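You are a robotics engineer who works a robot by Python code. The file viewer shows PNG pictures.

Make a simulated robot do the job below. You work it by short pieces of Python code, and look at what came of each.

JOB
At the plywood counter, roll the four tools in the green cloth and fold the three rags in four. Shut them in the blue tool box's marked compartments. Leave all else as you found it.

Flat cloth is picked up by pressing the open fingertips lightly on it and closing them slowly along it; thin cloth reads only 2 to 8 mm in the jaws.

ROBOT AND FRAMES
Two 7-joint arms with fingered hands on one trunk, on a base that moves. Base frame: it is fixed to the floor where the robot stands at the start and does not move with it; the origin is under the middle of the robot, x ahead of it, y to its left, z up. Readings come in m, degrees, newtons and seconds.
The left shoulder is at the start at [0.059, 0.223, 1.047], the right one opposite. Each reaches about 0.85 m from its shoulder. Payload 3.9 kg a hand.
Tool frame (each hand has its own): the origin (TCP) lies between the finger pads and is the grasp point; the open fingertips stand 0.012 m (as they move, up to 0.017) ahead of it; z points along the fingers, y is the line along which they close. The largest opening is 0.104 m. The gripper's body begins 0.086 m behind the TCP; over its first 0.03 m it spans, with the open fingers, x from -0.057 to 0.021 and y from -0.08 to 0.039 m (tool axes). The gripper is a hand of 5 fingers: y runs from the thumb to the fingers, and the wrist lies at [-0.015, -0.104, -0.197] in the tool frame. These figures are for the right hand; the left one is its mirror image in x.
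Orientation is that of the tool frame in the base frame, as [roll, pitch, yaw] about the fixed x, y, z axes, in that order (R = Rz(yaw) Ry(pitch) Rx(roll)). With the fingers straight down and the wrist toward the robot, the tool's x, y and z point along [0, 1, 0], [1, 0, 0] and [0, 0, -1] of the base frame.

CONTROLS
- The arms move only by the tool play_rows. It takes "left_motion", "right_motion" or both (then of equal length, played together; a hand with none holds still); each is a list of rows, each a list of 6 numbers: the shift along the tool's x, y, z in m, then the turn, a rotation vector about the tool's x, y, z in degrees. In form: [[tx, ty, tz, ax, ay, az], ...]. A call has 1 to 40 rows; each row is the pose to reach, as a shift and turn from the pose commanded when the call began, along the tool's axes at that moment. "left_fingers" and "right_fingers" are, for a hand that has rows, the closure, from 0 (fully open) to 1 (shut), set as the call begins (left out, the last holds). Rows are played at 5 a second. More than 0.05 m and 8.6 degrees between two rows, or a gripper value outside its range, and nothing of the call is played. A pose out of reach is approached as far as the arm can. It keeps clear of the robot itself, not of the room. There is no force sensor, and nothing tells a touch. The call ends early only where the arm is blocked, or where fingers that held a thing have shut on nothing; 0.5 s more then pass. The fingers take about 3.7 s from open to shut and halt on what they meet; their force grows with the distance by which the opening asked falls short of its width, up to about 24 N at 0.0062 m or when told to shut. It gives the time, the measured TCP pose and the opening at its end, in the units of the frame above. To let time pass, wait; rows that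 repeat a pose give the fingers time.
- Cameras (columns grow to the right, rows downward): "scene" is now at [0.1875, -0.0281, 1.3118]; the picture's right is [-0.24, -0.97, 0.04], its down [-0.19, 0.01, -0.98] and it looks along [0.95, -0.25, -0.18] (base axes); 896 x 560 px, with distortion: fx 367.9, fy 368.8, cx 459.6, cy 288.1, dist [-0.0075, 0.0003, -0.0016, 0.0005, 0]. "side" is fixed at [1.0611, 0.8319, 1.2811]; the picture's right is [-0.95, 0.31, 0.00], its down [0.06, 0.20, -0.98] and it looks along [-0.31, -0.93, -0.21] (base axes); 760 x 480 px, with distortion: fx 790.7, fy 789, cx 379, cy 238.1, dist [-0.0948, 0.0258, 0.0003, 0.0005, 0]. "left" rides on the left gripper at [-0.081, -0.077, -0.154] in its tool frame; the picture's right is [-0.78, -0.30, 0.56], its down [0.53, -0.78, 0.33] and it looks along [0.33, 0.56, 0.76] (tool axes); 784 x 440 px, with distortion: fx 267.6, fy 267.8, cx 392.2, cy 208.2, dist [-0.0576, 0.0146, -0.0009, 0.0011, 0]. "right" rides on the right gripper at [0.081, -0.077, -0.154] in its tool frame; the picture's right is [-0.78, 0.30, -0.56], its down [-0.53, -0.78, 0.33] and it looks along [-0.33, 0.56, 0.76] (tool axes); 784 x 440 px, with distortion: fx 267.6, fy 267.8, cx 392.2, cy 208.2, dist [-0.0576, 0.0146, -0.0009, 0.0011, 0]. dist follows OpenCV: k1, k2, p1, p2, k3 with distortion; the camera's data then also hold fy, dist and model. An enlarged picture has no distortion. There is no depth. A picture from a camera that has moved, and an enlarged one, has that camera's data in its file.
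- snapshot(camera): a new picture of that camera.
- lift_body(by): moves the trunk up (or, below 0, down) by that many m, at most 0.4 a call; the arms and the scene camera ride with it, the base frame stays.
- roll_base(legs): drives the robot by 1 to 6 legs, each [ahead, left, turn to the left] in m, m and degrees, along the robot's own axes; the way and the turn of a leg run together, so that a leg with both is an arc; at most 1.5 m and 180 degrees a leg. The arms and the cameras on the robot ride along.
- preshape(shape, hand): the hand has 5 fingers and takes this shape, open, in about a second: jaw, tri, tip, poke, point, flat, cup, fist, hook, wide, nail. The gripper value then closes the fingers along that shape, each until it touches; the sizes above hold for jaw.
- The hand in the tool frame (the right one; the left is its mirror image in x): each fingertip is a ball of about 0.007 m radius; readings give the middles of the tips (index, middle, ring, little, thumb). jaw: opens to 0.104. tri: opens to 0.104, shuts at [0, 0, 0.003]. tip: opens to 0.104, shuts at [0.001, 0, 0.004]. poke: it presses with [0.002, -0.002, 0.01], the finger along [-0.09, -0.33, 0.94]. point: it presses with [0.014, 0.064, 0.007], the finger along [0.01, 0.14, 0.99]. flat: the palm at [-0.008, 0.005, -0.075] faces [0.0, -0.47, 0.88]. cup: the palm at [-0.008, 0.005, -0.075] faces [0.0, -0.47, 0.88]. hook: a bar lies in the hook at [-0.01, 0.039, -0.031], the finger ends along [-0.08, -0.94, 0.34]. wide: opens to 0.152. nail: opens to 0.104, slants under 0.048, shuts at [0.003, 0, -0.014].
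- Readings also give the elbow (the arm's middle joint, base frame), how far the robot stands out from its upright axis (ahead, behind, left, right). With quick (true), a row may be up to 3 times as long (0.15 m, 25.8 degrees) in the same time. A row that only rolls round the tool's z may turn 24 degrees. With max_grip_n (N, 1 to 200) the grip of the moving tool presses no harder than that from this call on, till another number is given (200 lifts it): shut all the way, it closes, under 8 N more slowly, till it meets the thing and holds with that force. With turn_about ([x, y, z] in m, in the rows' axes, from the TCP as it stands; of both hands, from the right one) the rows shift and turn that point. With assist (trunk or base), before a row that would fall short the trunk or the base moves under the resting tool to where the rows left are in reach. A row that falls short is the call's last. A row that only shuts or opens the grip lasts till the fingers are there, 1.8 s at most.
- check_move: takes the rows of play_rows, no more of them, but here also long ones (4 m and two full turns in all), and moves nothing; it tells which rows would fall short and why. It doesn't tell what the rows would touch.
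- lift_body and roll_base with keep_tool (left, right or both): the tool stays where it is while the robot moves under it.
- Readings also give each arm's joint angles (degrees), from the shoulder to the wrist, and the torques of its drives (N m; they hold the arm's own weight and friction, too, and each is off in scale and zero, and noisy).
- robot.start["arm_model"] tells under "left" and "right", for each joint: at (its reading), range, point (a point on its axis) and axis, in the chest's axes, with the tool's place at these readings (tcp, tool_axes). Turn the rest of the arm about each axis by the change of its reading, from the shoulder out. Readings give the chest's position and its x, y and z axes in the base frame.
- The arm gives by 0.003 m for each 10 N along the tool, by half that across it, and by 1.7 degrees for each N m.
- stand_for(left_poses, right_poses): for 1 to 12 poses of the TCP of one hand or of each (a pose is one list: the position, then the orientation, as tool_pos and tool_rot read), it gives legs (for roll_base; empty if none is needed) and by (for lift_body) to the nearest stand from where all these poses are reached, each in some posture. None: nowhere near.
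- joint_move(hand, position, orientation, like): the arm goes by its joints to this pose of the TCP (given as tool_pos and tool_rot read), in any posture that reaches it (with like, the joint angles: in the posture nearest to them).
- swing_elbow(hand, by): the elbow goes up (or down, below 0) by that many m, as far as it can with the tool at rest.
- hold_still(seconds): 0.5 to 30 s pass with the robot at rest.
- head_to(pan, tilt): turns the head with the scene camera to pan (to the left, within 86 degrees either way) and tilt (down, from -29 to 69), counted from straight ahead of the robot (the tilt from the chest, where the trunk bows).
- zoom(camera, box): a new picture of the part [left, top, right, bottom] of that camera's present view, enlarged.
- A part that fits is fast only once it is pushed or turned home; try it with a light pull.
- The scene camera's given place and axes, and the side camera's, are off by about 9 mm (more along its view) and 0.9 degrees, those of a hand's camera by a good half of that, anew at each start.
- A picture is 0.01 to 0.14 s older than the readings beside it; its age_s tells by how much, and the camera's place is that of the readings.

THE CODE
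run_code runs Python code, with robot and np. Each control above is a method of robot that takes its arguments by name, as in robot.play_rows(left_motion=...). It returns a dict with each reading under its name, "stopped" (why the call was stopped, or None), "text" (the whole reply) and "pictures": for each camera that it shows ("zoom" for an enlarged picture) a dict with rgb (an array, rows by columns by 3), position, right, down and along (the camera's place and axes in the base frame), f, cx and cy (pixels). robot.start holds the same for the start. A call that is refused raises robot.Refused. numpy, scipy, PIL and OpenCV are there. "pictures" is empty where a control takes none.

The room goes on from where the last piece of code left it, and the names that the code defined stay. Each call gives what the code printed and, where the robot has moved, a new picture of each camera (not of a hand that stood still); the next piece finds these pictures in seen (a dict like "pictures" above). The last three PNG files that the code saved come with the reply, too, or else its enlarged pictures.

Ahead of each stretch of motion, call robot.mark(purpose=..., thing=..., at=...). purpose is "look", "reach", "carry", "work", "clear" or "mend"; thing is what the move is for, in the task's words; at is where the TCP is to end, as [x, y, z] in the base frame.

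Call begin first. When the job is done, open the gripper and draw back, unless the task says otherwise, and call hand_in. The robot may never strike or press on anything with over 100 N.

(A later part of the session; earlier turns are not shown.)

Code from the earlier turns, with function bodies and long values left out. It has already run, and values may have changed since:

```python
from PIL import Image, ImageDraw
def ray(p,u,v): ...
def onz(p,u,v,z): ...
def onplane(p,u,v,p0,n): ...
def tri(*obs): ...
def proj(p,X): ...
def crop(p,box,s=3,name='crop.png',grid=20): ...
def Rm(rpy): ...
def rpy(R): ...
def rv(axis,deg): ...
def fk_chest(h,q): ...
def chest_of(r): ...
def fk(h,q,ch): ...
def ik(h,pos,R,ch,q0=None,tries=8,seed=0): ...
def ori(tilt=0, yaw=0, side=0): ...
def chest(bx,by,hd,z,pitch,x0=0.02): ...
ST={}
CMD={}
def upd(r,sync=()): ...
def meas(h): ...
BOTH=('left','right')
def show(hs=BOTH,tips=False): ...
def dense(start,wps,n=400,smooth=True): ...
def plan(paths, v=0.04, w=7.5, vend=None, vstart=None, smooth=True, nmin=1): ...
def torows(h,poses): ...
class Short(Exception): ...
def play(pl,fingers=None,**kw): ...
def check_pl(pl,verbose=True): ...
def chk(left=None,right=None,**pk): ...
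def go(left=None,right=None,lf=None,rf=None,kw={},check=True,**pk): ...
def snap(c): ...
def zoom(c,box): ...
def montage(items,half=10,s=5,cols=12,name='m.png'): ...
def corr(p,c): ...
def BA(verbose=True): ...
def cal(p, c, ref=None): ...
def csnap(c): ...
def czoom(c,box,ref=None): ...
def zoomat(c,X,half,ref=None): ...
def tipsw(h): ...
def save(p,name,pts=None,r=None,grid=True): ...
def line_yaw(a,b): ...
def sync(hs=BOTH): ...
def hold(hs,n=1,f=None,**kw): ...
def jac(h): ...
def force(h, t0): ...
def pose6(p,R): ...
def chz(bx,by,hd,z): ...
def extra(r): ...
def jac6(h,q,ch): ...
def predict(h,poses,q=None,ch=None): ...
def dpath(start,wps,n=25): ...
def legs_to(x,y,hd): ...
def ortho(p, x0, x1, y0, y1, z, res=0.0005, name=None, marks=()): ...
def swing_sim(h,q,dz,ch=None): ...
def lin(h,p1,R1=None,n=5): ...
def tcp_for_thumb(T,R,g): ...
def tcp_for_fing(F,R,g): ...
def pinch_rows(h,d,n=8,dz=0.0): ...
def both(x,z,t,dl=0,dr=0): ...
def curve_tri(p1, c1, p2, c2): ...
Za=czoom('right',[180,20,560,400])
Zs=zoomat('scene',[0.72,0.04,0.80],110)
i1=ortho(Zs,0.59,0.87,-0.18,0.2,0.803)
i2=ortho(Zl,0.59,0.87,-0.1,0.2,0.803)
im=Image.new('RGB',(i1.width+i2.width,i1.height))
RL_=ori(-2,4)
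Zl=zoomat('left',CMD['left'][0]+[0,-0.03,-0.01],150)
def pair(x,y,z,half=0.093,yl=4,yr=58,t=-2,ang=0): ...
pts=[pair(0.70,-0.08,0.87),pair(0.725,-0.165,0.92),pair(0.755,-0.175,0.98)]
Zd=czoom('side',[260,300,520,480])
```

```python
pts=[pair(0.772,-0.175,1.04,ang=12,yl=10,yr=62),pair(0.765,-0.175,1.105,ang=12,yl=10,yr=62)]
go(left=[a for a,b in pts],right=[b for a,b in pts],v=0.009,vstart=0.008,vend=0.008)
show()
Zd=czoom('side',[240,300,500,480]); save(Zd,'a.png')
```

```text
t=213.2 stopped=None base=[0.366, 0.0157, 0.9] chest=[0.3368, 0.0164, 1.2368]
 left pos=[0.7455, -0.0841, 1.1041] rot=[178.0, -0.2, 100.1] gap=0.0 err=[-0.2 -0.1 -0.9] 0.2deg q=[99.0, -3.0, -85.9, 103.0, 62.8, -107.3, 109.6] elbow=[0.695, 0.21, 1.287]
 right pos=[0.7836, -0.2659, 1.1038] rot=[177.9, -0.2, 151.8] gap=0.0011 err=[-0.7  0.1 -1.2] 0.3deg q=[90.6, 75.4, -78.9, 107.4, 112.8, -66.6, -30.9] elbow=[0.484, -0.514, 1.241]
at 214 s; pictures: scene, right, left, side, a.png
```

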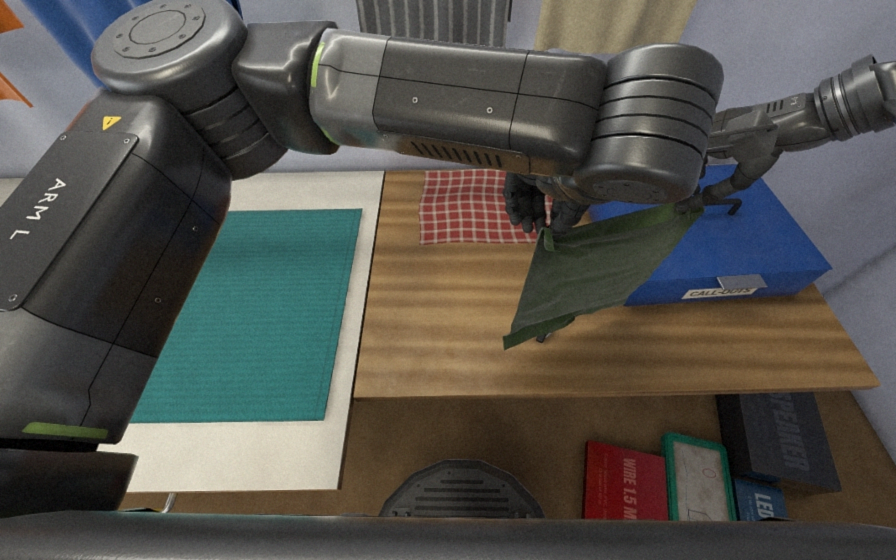

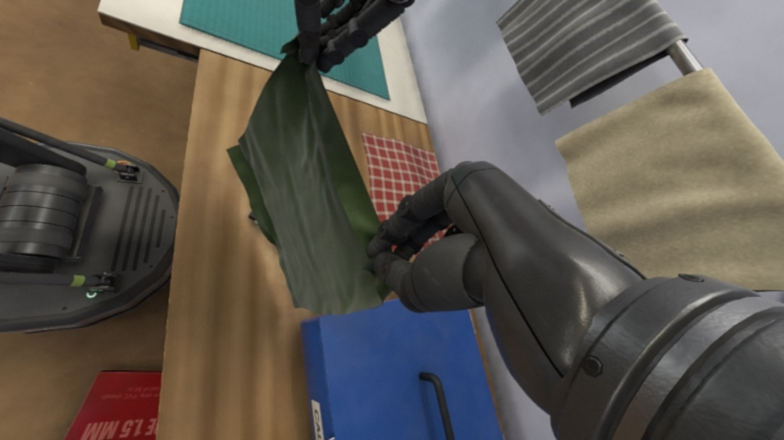

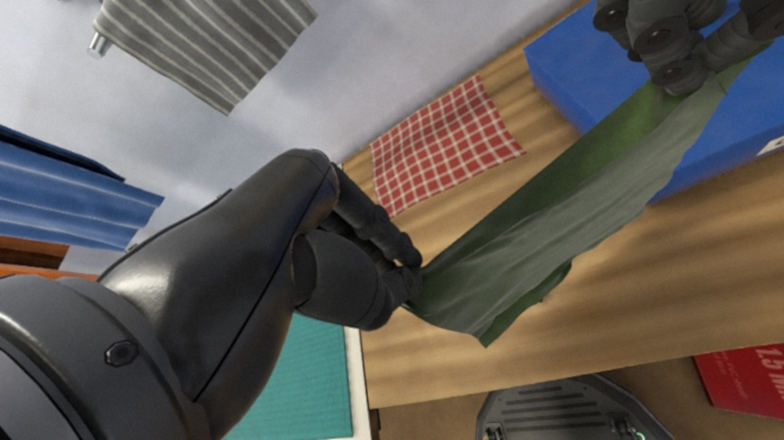

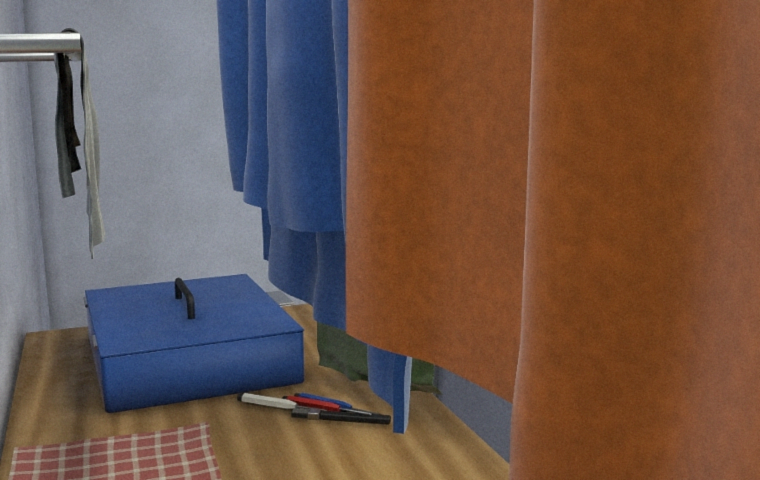

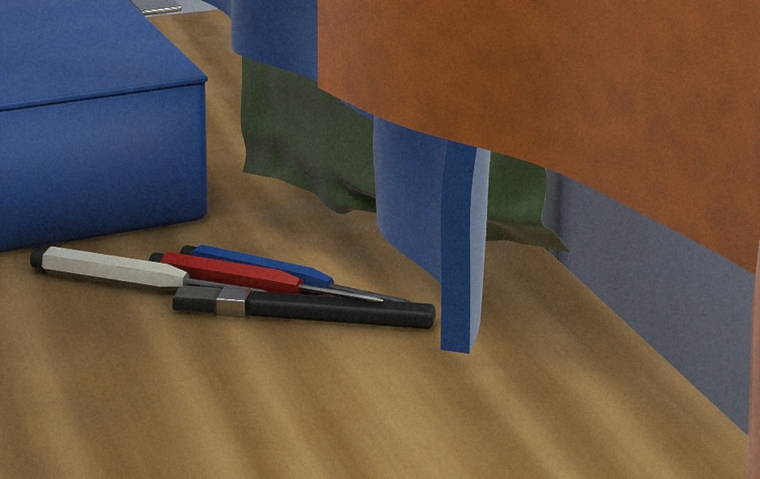

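```python
Lc,Rc,Sc=csnap('left'),csnap('right'),csnap('scene')
print('bottom left',tri((Zd,569,251),(Lc,487,348),(Rc,227,150),(Sc,504,350)))
print('bottom right',tri((Zd,245,172),(Rc,295,307)))
Zs=czoom('scene',[480,170,740,360]); save(Zs,'b.png')
Za=czoom('right',[200,0,440,330]); save(Za,'c.png')
Zl=czoom('left',[380,20,784,360]); save(Zl,'a.png')
```

```text
bottom left (array([ 0.6884, -0.0506,  0.8647]), [0.0013, 0.0023, 0.0015, 0.0013])
bottom right (array([ 0.7976, -0.2756,  0.8356]), [0.0011, 0.0011])
at 214 s; pictures: b.png, c.png, a.png
```

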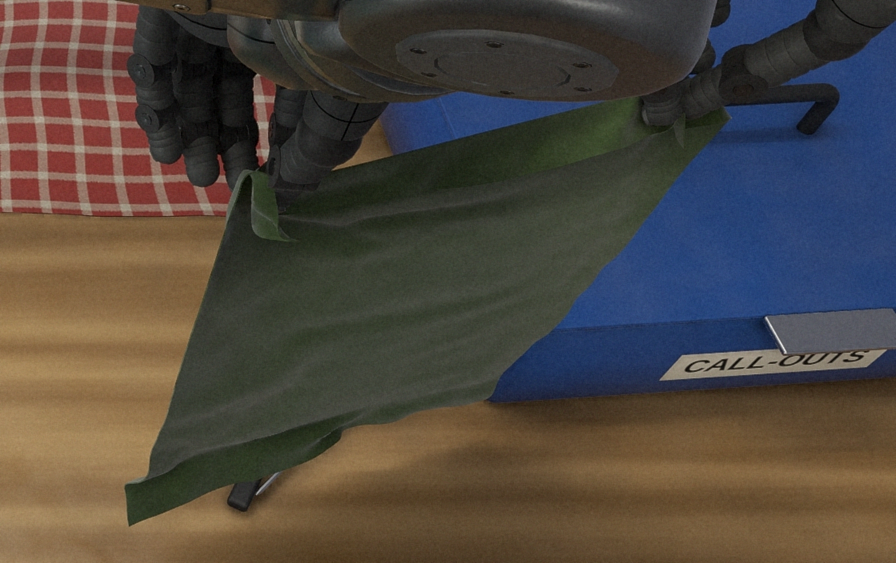

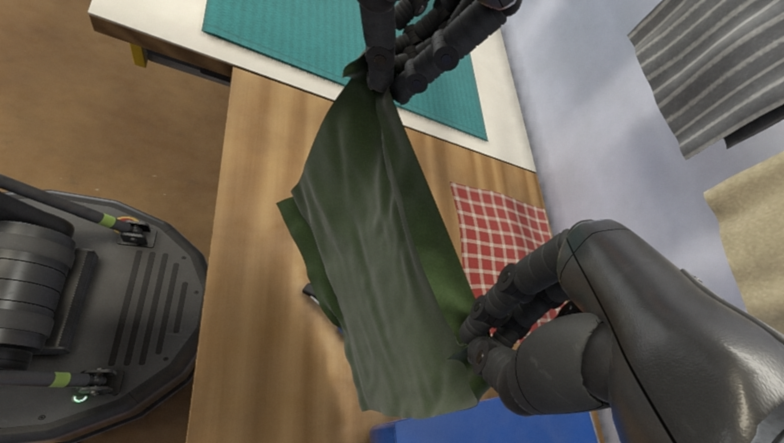

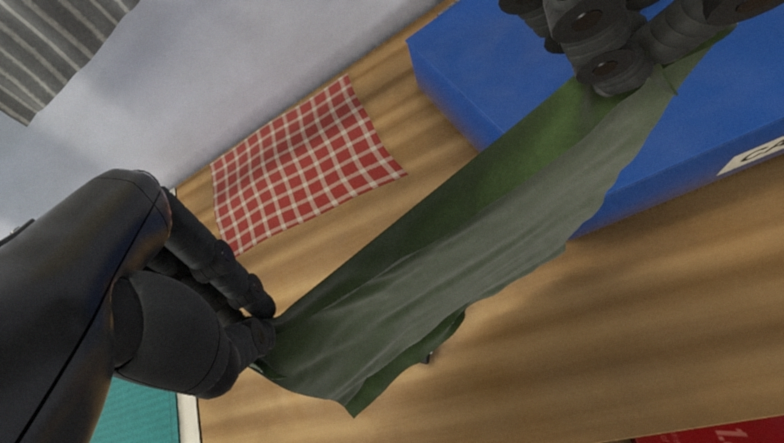

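```python
robot.mark(purpose='mend',thing='green cloth, laid flat again',at=[0.69,-0.035,0.812])
def pr2(x,y,z,dx,dz,half=0.092,yl=0,yr=62,t=-2):
    return (np.array([x+dx,y+half,z-dz]),ori(t,yl)),(np.array([x-dx,y-half,z+dz]),ori(t,yr))
pts=[pr2(0.84,-0.06,1.11,0,0.008),pr2(0.96,0.055,1.09,0,0.013),pr2(0.975,0.058,1.06,0,0.013)]
go(left=[a for a,b in pts],right=[b for a,b in pts],v=0.03,vstart=0.012,vend=0.008)
pts=[pr2(0.95,0.058,1.04,0,0.013),pr2(0.83,0.058,0.935,0.005,0.009),pr2(0.73,0.058,0.85,0.011,0.002),pr2(0.70,0.058,0.848,0.012,0.0)]
go(left=[a for a,b in pts],right=[b for a,b in pts],v=0.018,vstart=0.008,vend=0.008)
show()
Zs=zoomat('scene',[0.81,0.04,0.80],130); save(Zs,'b.png')
Zd=czoom('side',[200,340,520,480]); save(Zd,'a.png')
```

```text
t=223.9 stopped=None base=[0.366, 0.0157, 0.9] chest=[0.3364, 0.0193, 1.2371]
 left pos=[0.7109, 0.1506, 0.8483] rot=[178.1, -0.2, 90.4] gap=0.0 err=[-1.1  0.6  0.3] 0.5deg q=[68.1, 42.4, -110.7, 128.9, 14.2, -80.9, 102.9] elbow=[0.603, 0.453, 1.135]
 right pos=[0.6873, -0.0331, 0.8475] rot=[177.9, 0.0, 151.9] gap=0.0011 err=[-0.7  0.9 -0.5] 0.1deg q=[60.1, 46.9, -96.7, 122.5, 38.2, -41.9, 29.0] elbow=[0.586, -0.426, 1.115]
at 224 s; pictures: scene, right, left, side, b.png, a.png
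```

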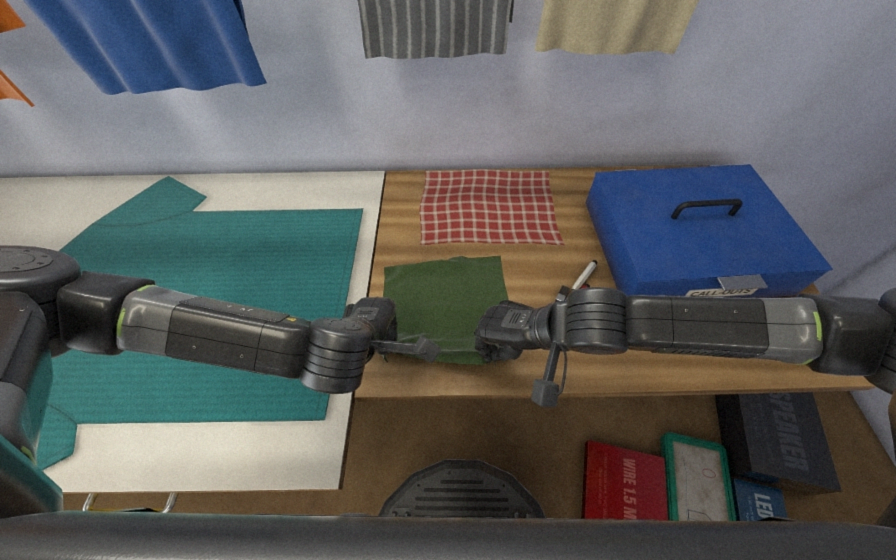

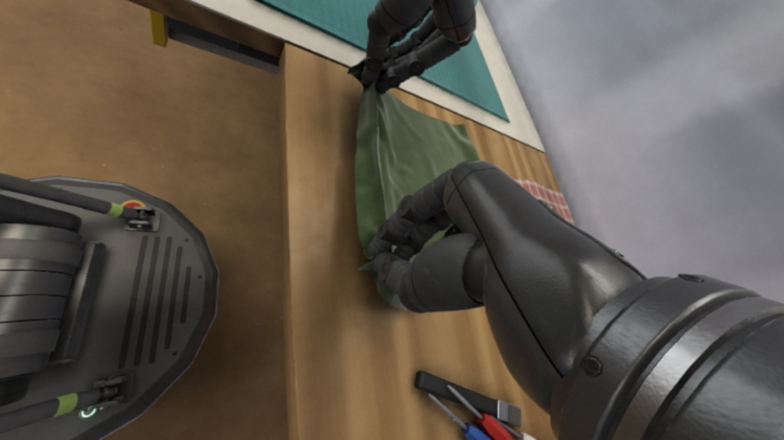

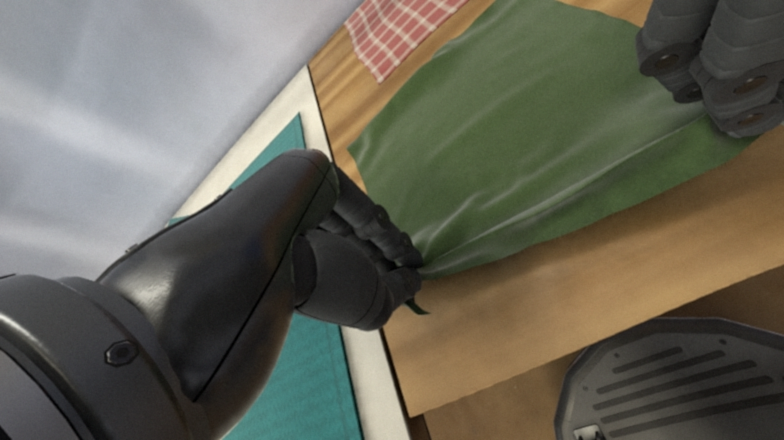

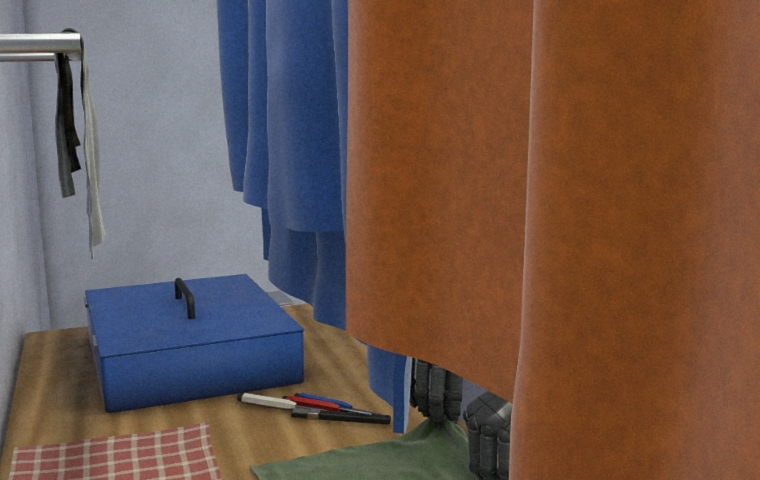

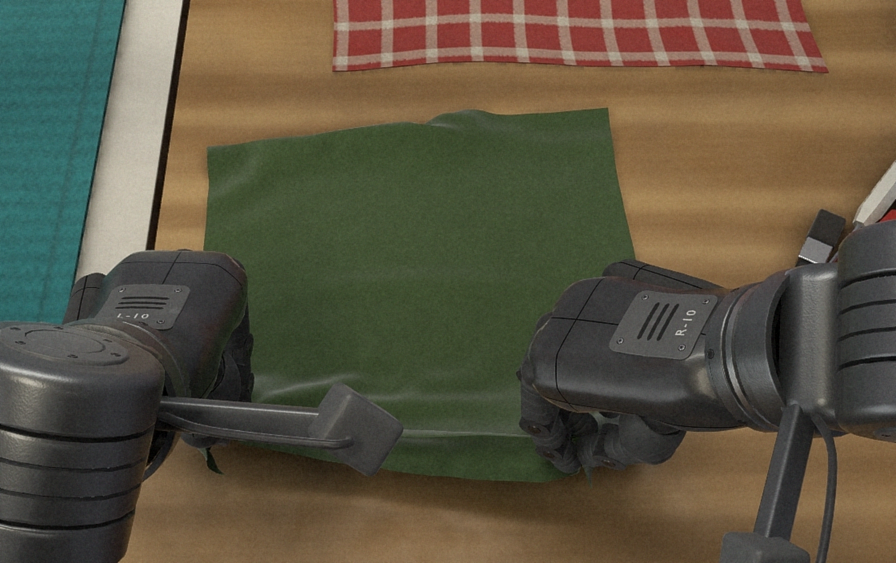

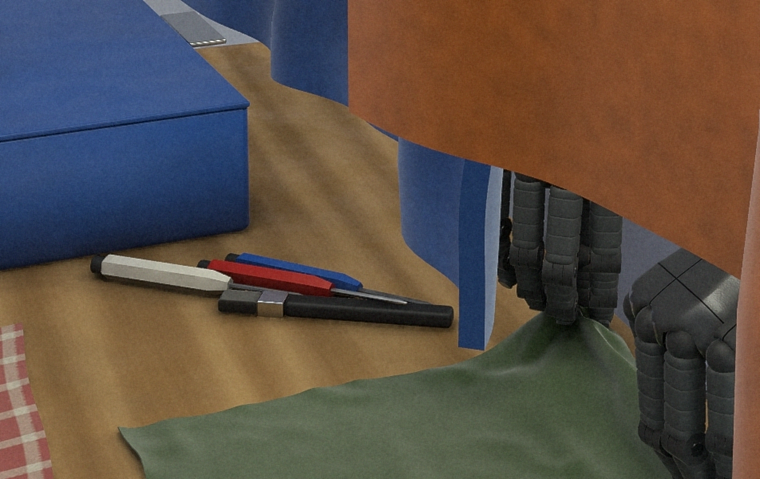

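```python
go(left=[([0.709,0.15,0.811],ori(-2,3))],right=[([0.684,-0.034,0.8125],ori(-2,62))],v=0.01,vend=0.004)
def open_rows(h,d,n=10,dz=0.0):
    p,R_=CMD[h]; y=R_[:,1].copy(); y[2]=0; y/=np.linalg.norm(y); return lin(h,p+y*d+[0,0,dz],n=n)
play({'left':open_rows('left',-0.025),'right':open_rows('right',-0.02,dz=-0.001)},{'left':0.55,'right':0.62},max_grip_n=20)
show()
robot.mark(purpose='reach',thing='white screwdriver',at=[0.80,-0.33,0.92])
go(left=[(CMD['left'][0]+[0,0,0.04],ori(-2,3)),([0.70,0.31,0.90],ori(0,-10))],right=[(CMD['right'][0]+[0,0,0.04],ori(-2,62)),([0.74,-0.25,0.92],ori(0,55))],v=0.03,vstart=0.01)
Zs=zoomat('scene',[0.80,-0.02,0.80],150); ortho(Zs,0.60,1.0,-0.32,0.23,0.803,name='b.png')
Za=zoomat('right',[0.82,-0.19,0.805],130); save(Za,'a.png')
```

```text
t=227.7 stopped=None base=[0.366, 0.0157, 0.9] chest=[0.3359, 0.0193, 1.2371]
 left pos=[0.6831, 0.1483, 0.8135] rot=[178.1, 0.0, 93.0] gap=0.0474 err=[-0.9 -0.4  2.5] 0.1deg q=[61.3, 40.4, -112.6, 127.5, 7.1, -84.2, 108.1] elbow=[0.595, 0.444, 1.104]
 right pos=[0.6738, -0.0504, 0.8128] rot=[177.9, 0.0, 152.0] gap=0.0407 err=[-0.8  1.3  1.3] 0.1deg q=[54.8, 49.1, -97.5, 120.5, 33.0, -37.7, 28.2] elbow=[0.566, -0.436, 1.102]
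at 231 s; pictures: scene, right, left, side, b.png, a.png
```

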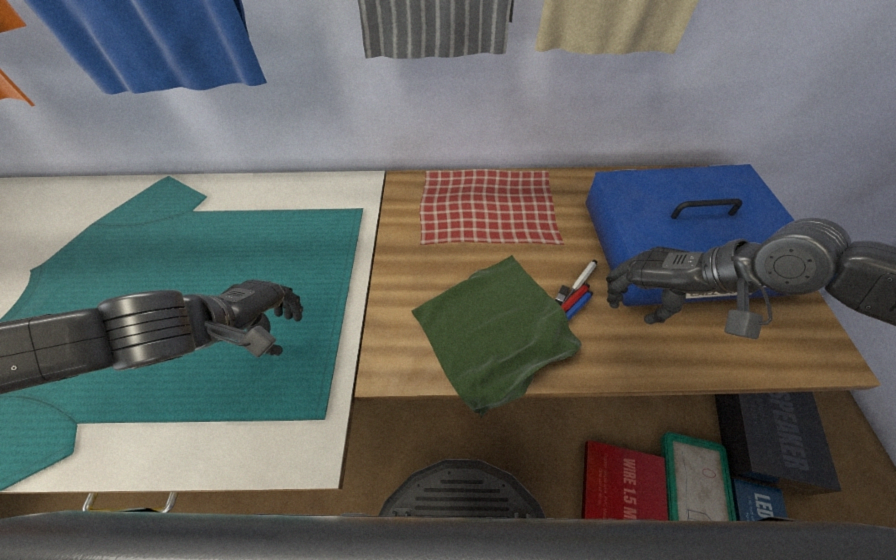

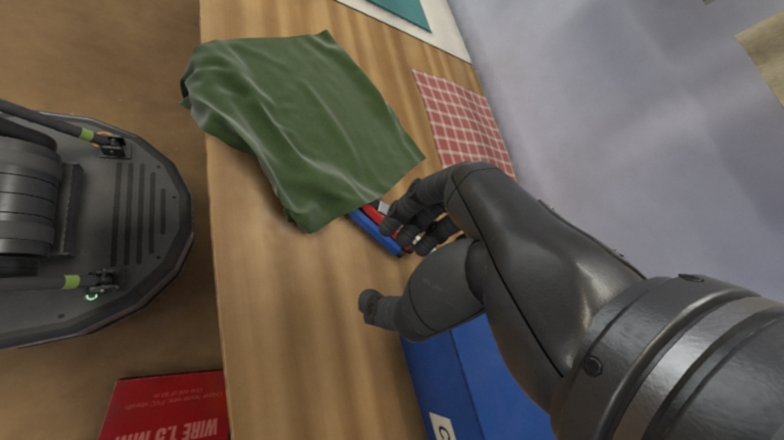

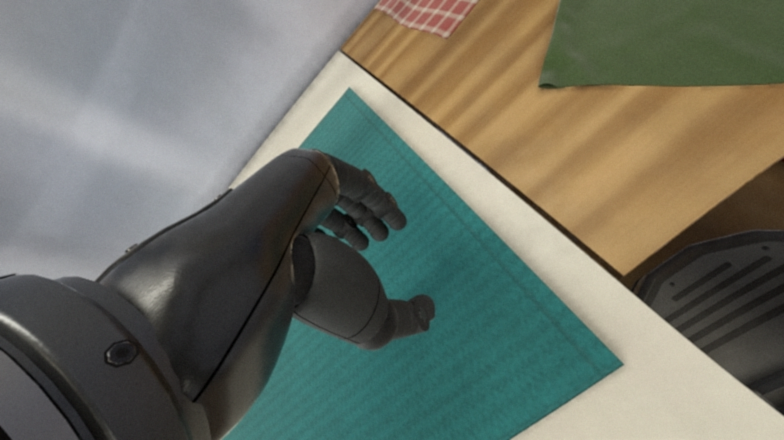

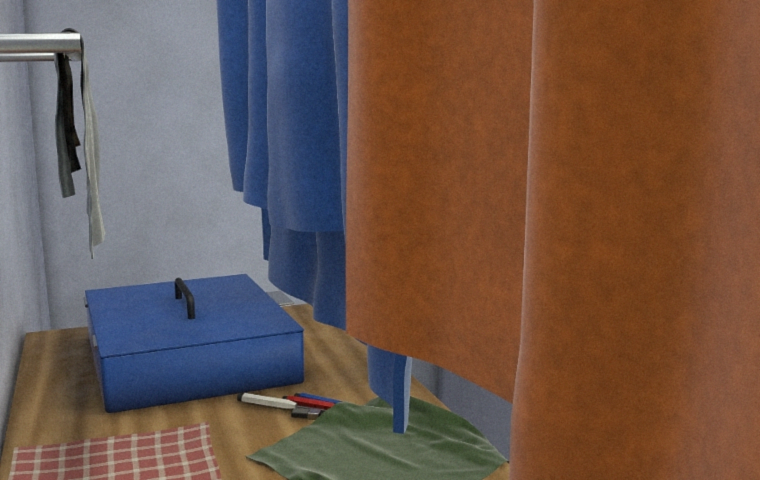

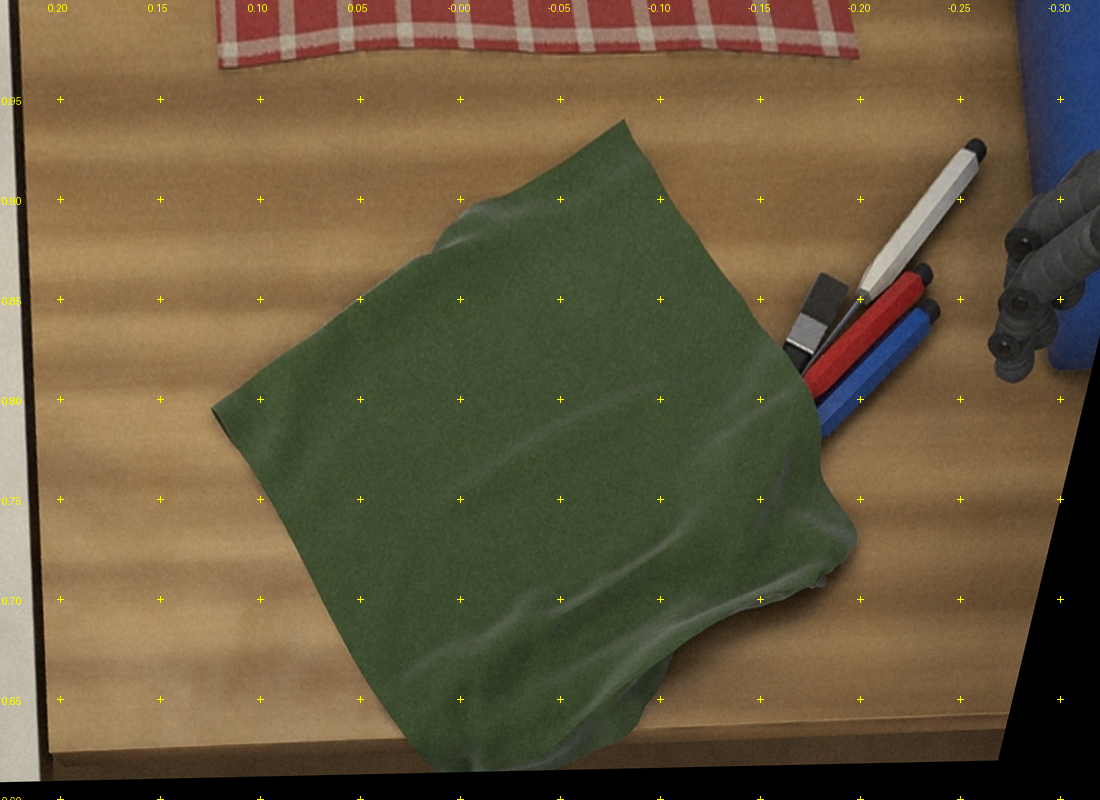

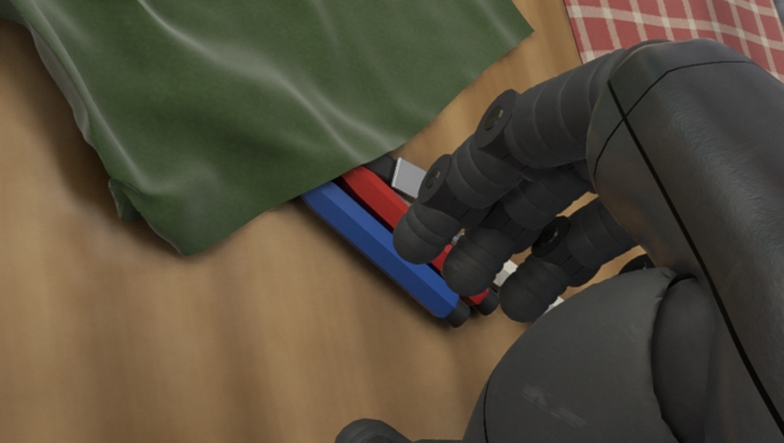

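```python
import inspect
p=csnap('scene'); save(p,'s.png')
ortho(p,0.55,1.05,-0.35,0.25,0.802,0.0007,'o.png')
```

```text
at 231 s; pictures: s.png, o.png
```

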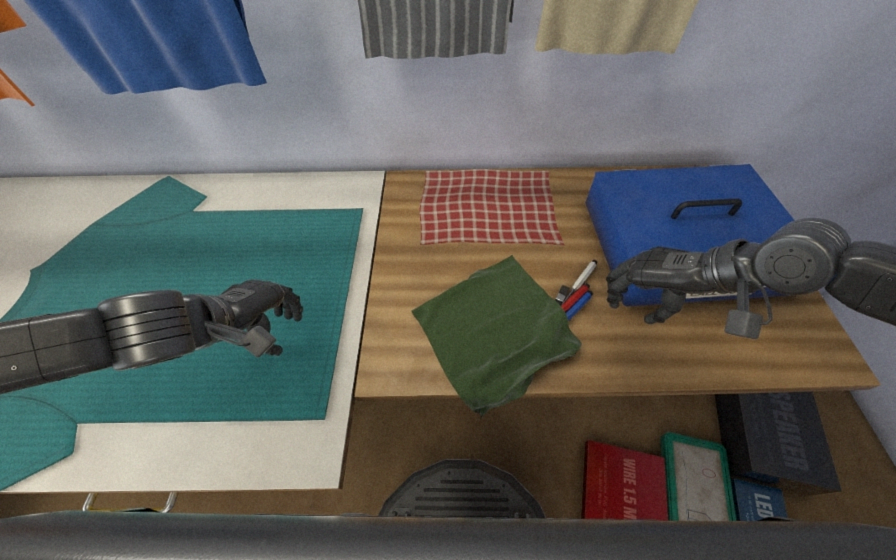

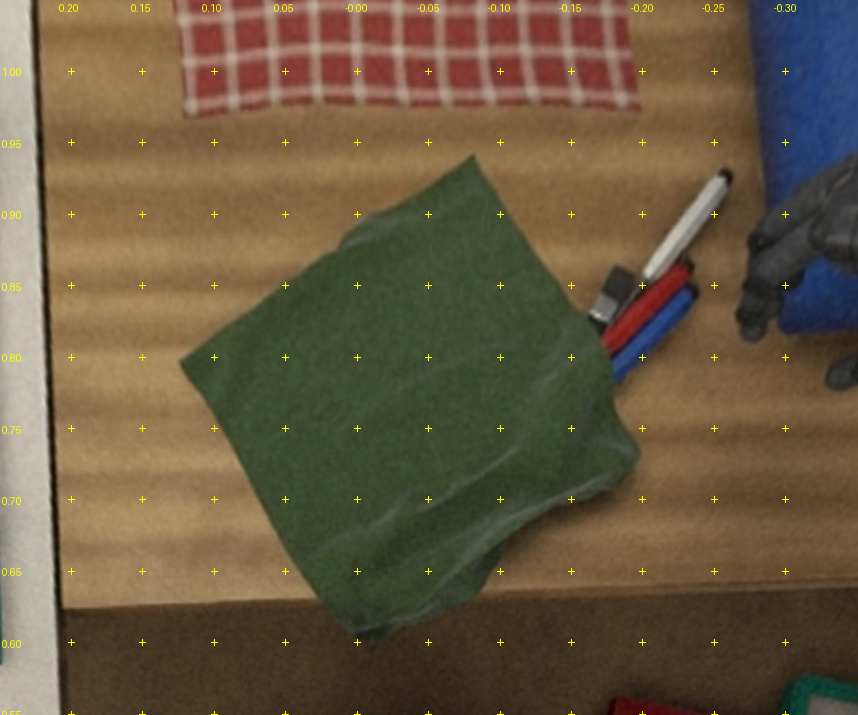

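```python
show(tips=True)
z=zoomat('scene',np.array([0.74,-0.05,0.80]),130); save(z,'a.png')
s=csnap('side'); z2=zoomat('side',np.array([0.74,-0.05,0.80]),180); save(z2,'b.png')
r=csnap('right'); save(r,'c.png')
```

```text
t=231.3 stopped=None base=[0.366, 0.0157, 0.9] chest=[0.3355, 0.0192, 1.2367]
 left pos=[0.6989, 0.31, 0.899] rot=[-180.0, 0.0, 80.0] gap=0.0462 err=[-1.1  0.  -1. ] 0.0deg q=[79.1, 81.8, -111.7, 134.0, 28.0, -47.2, 67.2] elbow=[0.431, 0.565, 1.217]
   tips=[[0.7269, 0.2989, 0.8957], [0.7315, 0.3152, 0.8945], [0.7341, 0.331, 0.8983], [0.739, 0.3472, 0.9104], [0.6677, 0.3147, 0.8951]] tq=[8.72, 2.1, 4.82, 2.53, -0.51, 0.3, 0.06]
 right pos=[0.7389, -0.25, 0.9194] rot=[179.9, 0.2, 144.9] gap=0.0411 err=[-1.1  0.  -0.6] 0.2deg q=[73.0, 78.7, -94.1, 117.3, 90.0, -37.3, -21.5] elbow=[0.462, -0.52, 1.211]
   tips=[[0.7493, -0.2249, 0.9166], [0.7628, -0.2346, 0.9161], [0.777, -0.2431, 0.9192], [0.7903, -0.2513, 0.9321], [0.7224, -0.2729, 0.9166]] tq=[11.89, 3.47, 5.09, 0.23, 0.14, 0.67, 0.08]
at 231 s; pictures: a.png, b.png, c.png
```

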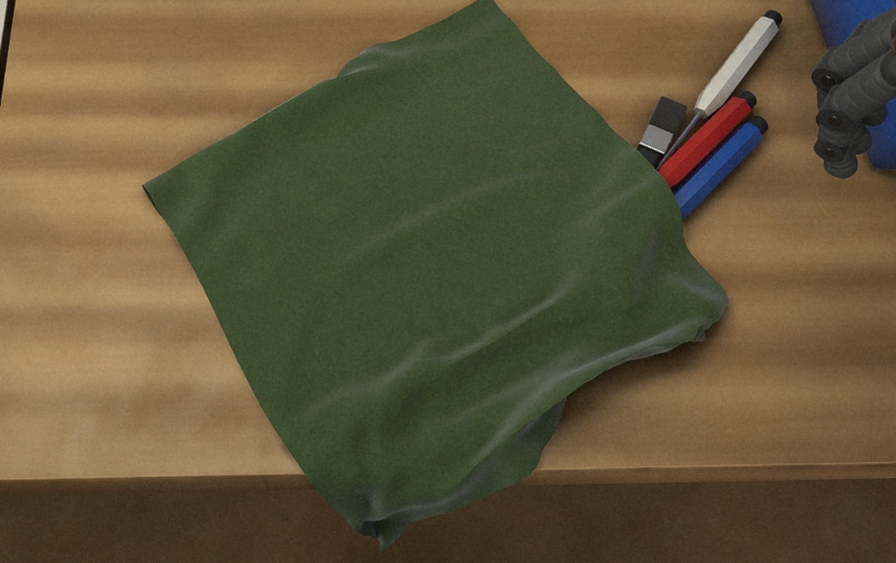

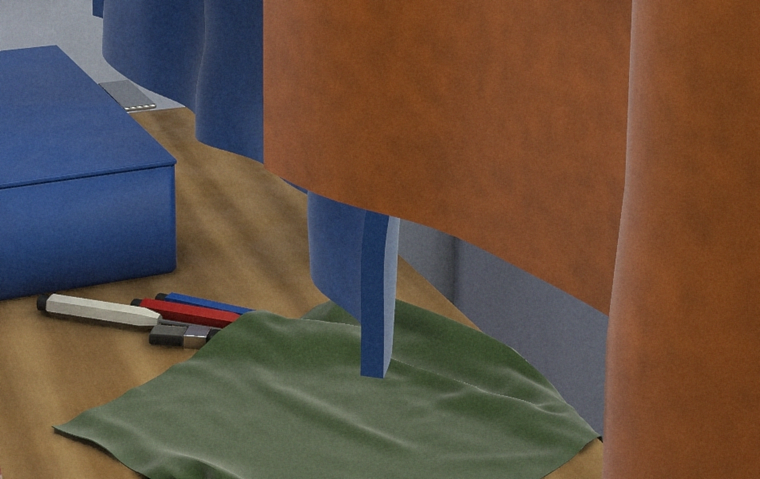

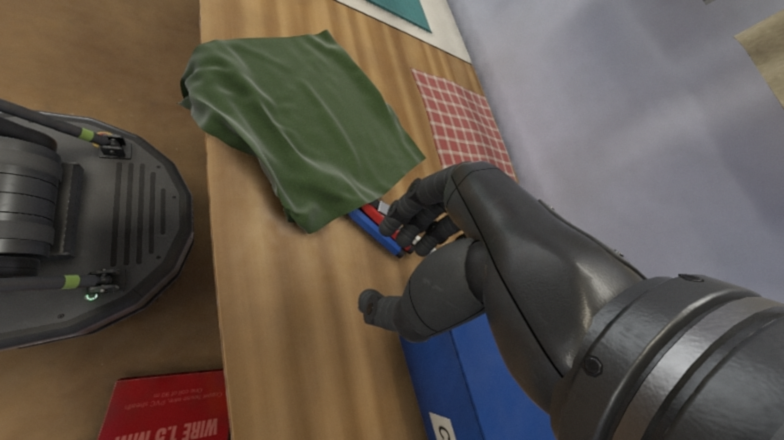

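```python
FL=np.array([0.796,0.124]); FR=np.array([0.94,-0.082])
w=(FL-FR)/np.linalg.norm(FL-FR); l=np.array([w[1],-w[0]]); th0=np.degrees(np.arctan2(l[1],l[0])); print(th0)
cL=FL-0.04*l-0.028*w; cR=FR-0.04*l+0.028*w; d0=np.linalg.norm(cL-cR); print(cL,cR,d0)
def pairpose(cr,th,d,z):
    ww=np.array([-np.sin(np.radians(th)),np.cos(np.radians(th))]); cl=np.array(cr)+ww*d
    return (np.r_[cl,z],ori(0,th-10)),(np.r_[cr,z],ori(0,th+14))
zp=0.8105
A=[pairpose(cR,th0,d0,0.86),pairpose(cR,th0,d0,zp)]
B=[pairpose((0.897,-0.045),30,d0+0.001,zp),pairpose((0.905,-0.028),18,d0+0.003,zp),pairpose((0.912,-0.034),7,d0+0.004,zp),pairpose((0.920,-0.040),0,d0+0.005,zp)]
for i,h in enumerate(BOTH):
    wps=[a[i] for a in A+B]
    out=predict(h,dpath(CMD[h],wps))
    for o in out[::max(1,len(out)//8)]+[out[-1]]: print(h,np.round(o[0]),np.round(o[1],3),np.round(o[2],3),round(o[3],4))
```

```text
34.95466963050328
[0.7793 0.0781] [ 0.8912 -0.082 ] 0.19534040662018506
left [  79.   81. -112.  134.   28.  -48.   67.] [0.433 0.567 1.216] [0.6   0.343 1.097] 0.0
left [  77.   57. -107.  132.   26.  -70.   90.] [0.556 0.511 1.184] [0.629 0.231 1.095] 0.0
left [  74.   38. -103.  123.   29.  -84.  102.] [0.627 0.436 1.156] [0.653 0.141 1.087] 0.0
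left [  71.   26. -101.  114.   31.  -92.  109.] [0.655 0.376 1.134] [0.669 0.079 1.075] 0.0
left [  68.   21. -100.  107.   31.  -97.  116.] [0.66  0.344 1.115] [0.678 0.048 1.057] 0.0
left [  65.   21. -103.  102.   27.  -90.  116.] [0.651 0.345 1.096] [0.68  0.057 1.008] 0.0
left [  68.   31. -105.  103.   26.  -76.  105.] [0.636 0.402 1.122] [0.711 0.132 1.008] 0.0
left [  72.   34. -107.   95.   29.  -58.   90.] [0.636 0.415 1.141] [0.76  0.173 1.008] 0.0
left [  75.   30. -110.   81.   40.  -41.   71.] [0.651 0.397 1.155] [0.82  0.193 1.008] 0.0
left [  75.   30. -110.   81.   40.  -41.   71.] [0.651 0.397 1.155] [0.82  0.193 1.008] 0.0
right [ 73.  78. -94. 116.  91. -37. -23.] [ 0.462 -0.517  1.211] [ 0.692 -0.344  1.117] 0.0
right [ 75.  62. -94. 108.  82. -39.  -7.] [ 0.545 -0.48   1.191] [ 0.753 -0.273  1.113] 0.0
right [ 75.  50. -93.  98.  78. -39.  -1.] [ 0.599 -0.435  1.176] [ 0.798 -0.219  1.101] 0.0
right [ 74.  41. -94.  90.  76. -38.   1.] [ 0.628 -0.399  1.162] [ 0.826 -0.184  1.082] 0.0
right [ 71.  37. -94.  85.  74. -36.   3.] [ 0.637 -0.382  1.148] [ 0.834 -0.171  1.056] 0.0
right [ 67.  34. -95.  79.  71. -32.   4.] [ 0.638 -0.365  1.123] [ 0.833 -0.163  1.008] 0.0
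right [ 65.  27. -93.  78.  53. -37.  28.] [ 0.65  -0.332  1.109] [ 0.828 -0.108  1.008] 0.0
right [ 63.  26. -89.  79.  41. -45.  45.] [ 0.648 -0.322  1.097] [ 0.821 -0.089  1.008] 0.0
right [ 61.  24. -87.  78.  34. -52.  57.] [ 0.648 -0.314  1.089] [ 0.822 -0.08   1.008] 0.0
right [ 61.  24. -87.  78.  34. -52.  57.] [ 0.648 -0.314  1.089] [ 0.822 -0.08   1.008] 0.0
at 231 s; pictures: none, as the robot has not moved
```

```python
cL=FL-0.043*l-0.029*w; cR=FR-0.043*l+0.028*w; d0=np.linalg.norm(cL-cR)
def pairpose(cr,th,d,z):
    ww=np.array([-np.sin(np.radians(th)),np.cos(np.radians(th))]); cl=np.array(cr)+ww*d
    return (np.r_[cl,z],ori(0,-18+th*0.85)),(np.r_[cr,z],ori(0,th+10))
robot.mark(purpose='mend',thing='green cloth',at=[*cR,zp])
a1=pairpose(cR,th0,d0,0.855); a2=pairpose(cR,th0,d0,0.8165)
go(left=[a1[0],a2[0]],right=[a1[1],a2[1]],lf=0.66,rf=0.66,vend=0.006)
t0={h:ST[h+'_joint torques'] for h in BOTH}
a3=pairpose(cR,th0,d0,0.8100)
play({'left':lin('left',a3[0][0],n=3),'right':lin('right',a3[1][0],n=3)})
show(); print([np.round(force(h,t0[h]),1) for h in BOTH])
b=[pairpose((0.892,-0.060),32,d0,0.81),pairpose((0.897,-0.040),27,d0+0.001,0.81)]
go(left=[x[0] for x in b],right=[x[1] for x in b],v=0.015,vstart=0.008)
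show()
p=csnap('scene'); ortho(p,0.55,1.05,-0.35,0.25,0.802,0.0007,'o.png')
```

```text
t=235.3 stopped=None base=[0.366, 0.0157, 0.9] chest=[0.3364, 0.0188, 1.2375]
 left pos=[0.7773, 0.0766, 0.8128] rot=[179.7, 0.0, 101.7] gap=0.0352 err=[-0.1  1.   2.8] 0.3deg q=[66.7, 22.9, -106.5, 105.8, 23.9, -83.3, 109.5] elbow=[0.652, 0.356, 1.109]
 right pos=[0.8878, -0.0827, 0.8121] rot=[179.7, -0.1, 135.1] gap=0.0352 err=[-0.9  1.   2.1] 0.3deg q=[67.9, 35.5, -97.2, 82.1, 65.9, -31.0, 11.9] elbow=[0.636, -0.374, 1.129]
[array([-4.6,  4.2, 10.9]), array([-2.7, -2.8,  7.1])]
t=236.8 stopped=None base=[0.366, 0.0157, 0.9] chest=[0.3366, 0.0193, 1.2368]
 left pos=[0.8079, 0.1343, 0.8127] rot=[179.8, 0.2, 95.0] gap=0.0355 err=[-0.4  0.3  2.7] 0.3deg q=[70.3, 33.3, -108.6, 106.0, 23.7, -69.3, 100.4] elbow=[0.636, 0.41, 1.133]
 right pos=[0.8968, -0.0392, 0.8114] rot=[179.7, 0.0, 126.9] gap=0.0348 err=[-0.2  0.8  1.4] 0.3deg q=[65.2, 29.1, -93.3, 81.0, 50.4, -37.7, 31.4] elbow=[0.648, -0.342, 1.11]
at 237 s; pictures: scene, right, left, side, o.png
```

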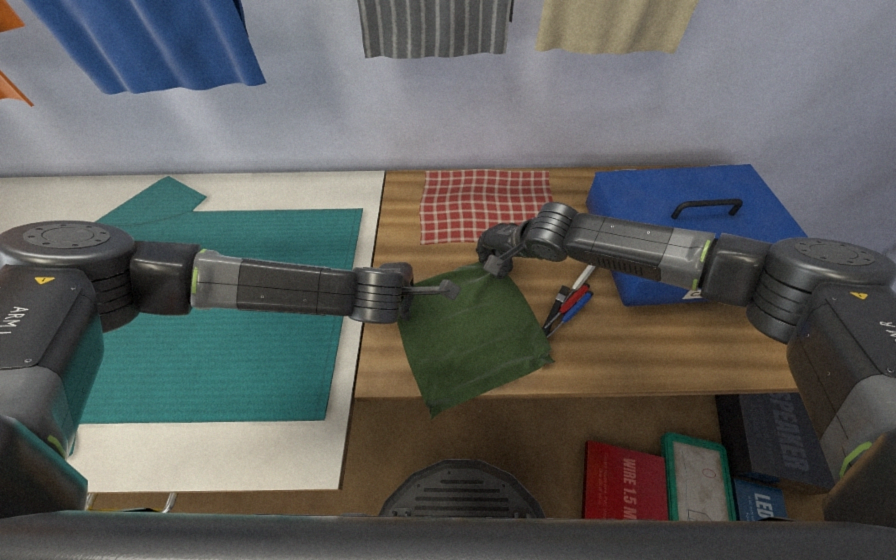

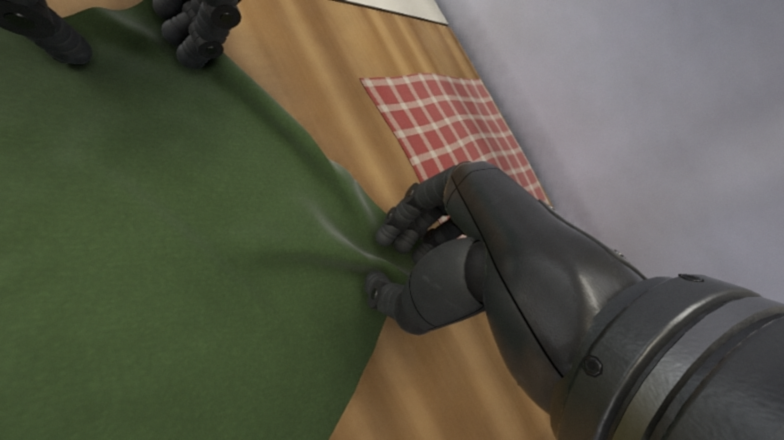

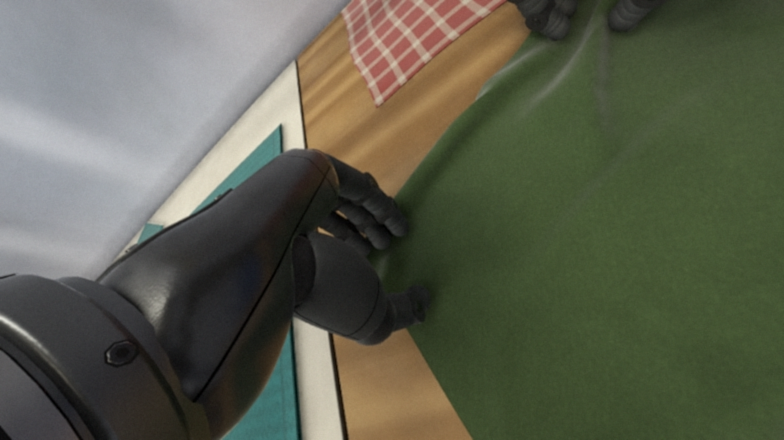

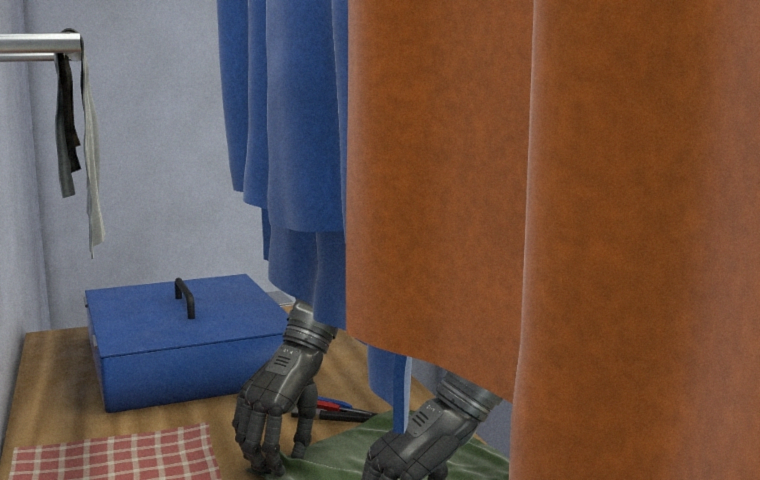

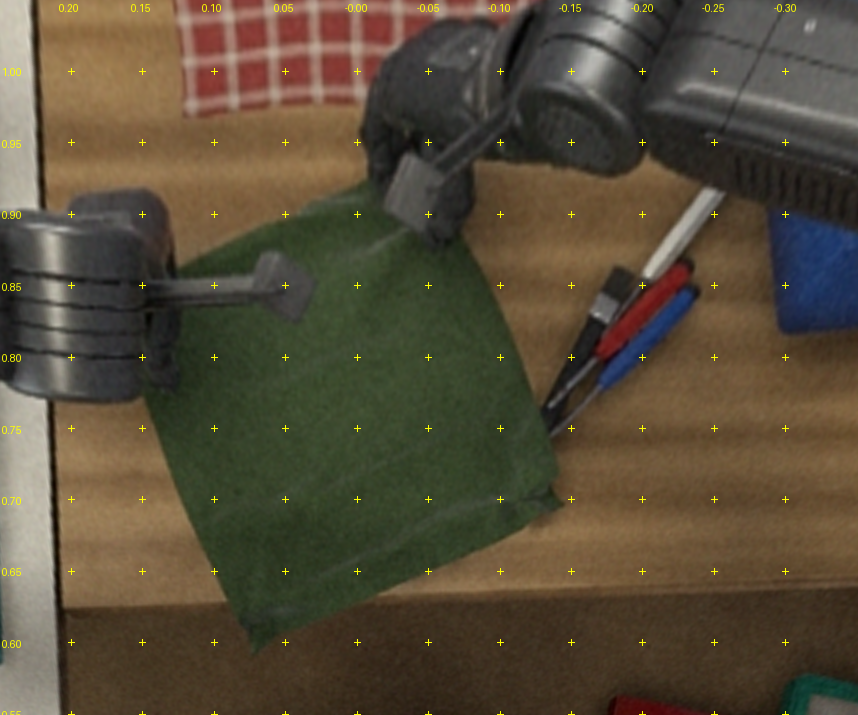

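```python
robot.mark(purpose='mend',thing='green cloth',at=[0.916,-0.04,0.81])
b=[pairpose((0.903,-0.032),19,d0+0.002,0.81),pairpose((0.909,-0.034),10,d0+0.003,0.81),pairpose((0.915,-0.039),2,d0+0.004,0.81)]
go(left=[x[0] for x in b],right=[x[1] for x in b],v=0.018,vstart=0.008,vend=0.006)
show()
p=csnap('scene'); ortho(p,0.55,1.05,-0.35,0.25,0.802,0.0007,'o.png')
```

```text
t=239.4 stopped=None base=[0.366, 0.0157, 0.9] chest=[0.3364, 0.0197, 1.237]
 left pos=[0.9078, 0.1607, 0.8129] rot=[179.8, -0.2, 73.9] gap=0.0348 err=[-0.3  1.5  2.9] 0.3deg q=[78.9, 32.0, -115.0, 84.3, 40.1, -35.9, 69.6] elbow=[0.651, 0.405, 1.172]
 right pos=[0.914, -0.0368, 0.812] rot=[-179.7, -0.3, 101.9] gap=0.0255 err=[-1.   2.2  2. ] 0.4deg q=[61.2, 24.0, -87.1, 79.9, 32.7, -54.2, 61.1] elbow=[0.649, -0.315, 1.088]
at 239 s; pictures: scene, right, left, side, o.png
```

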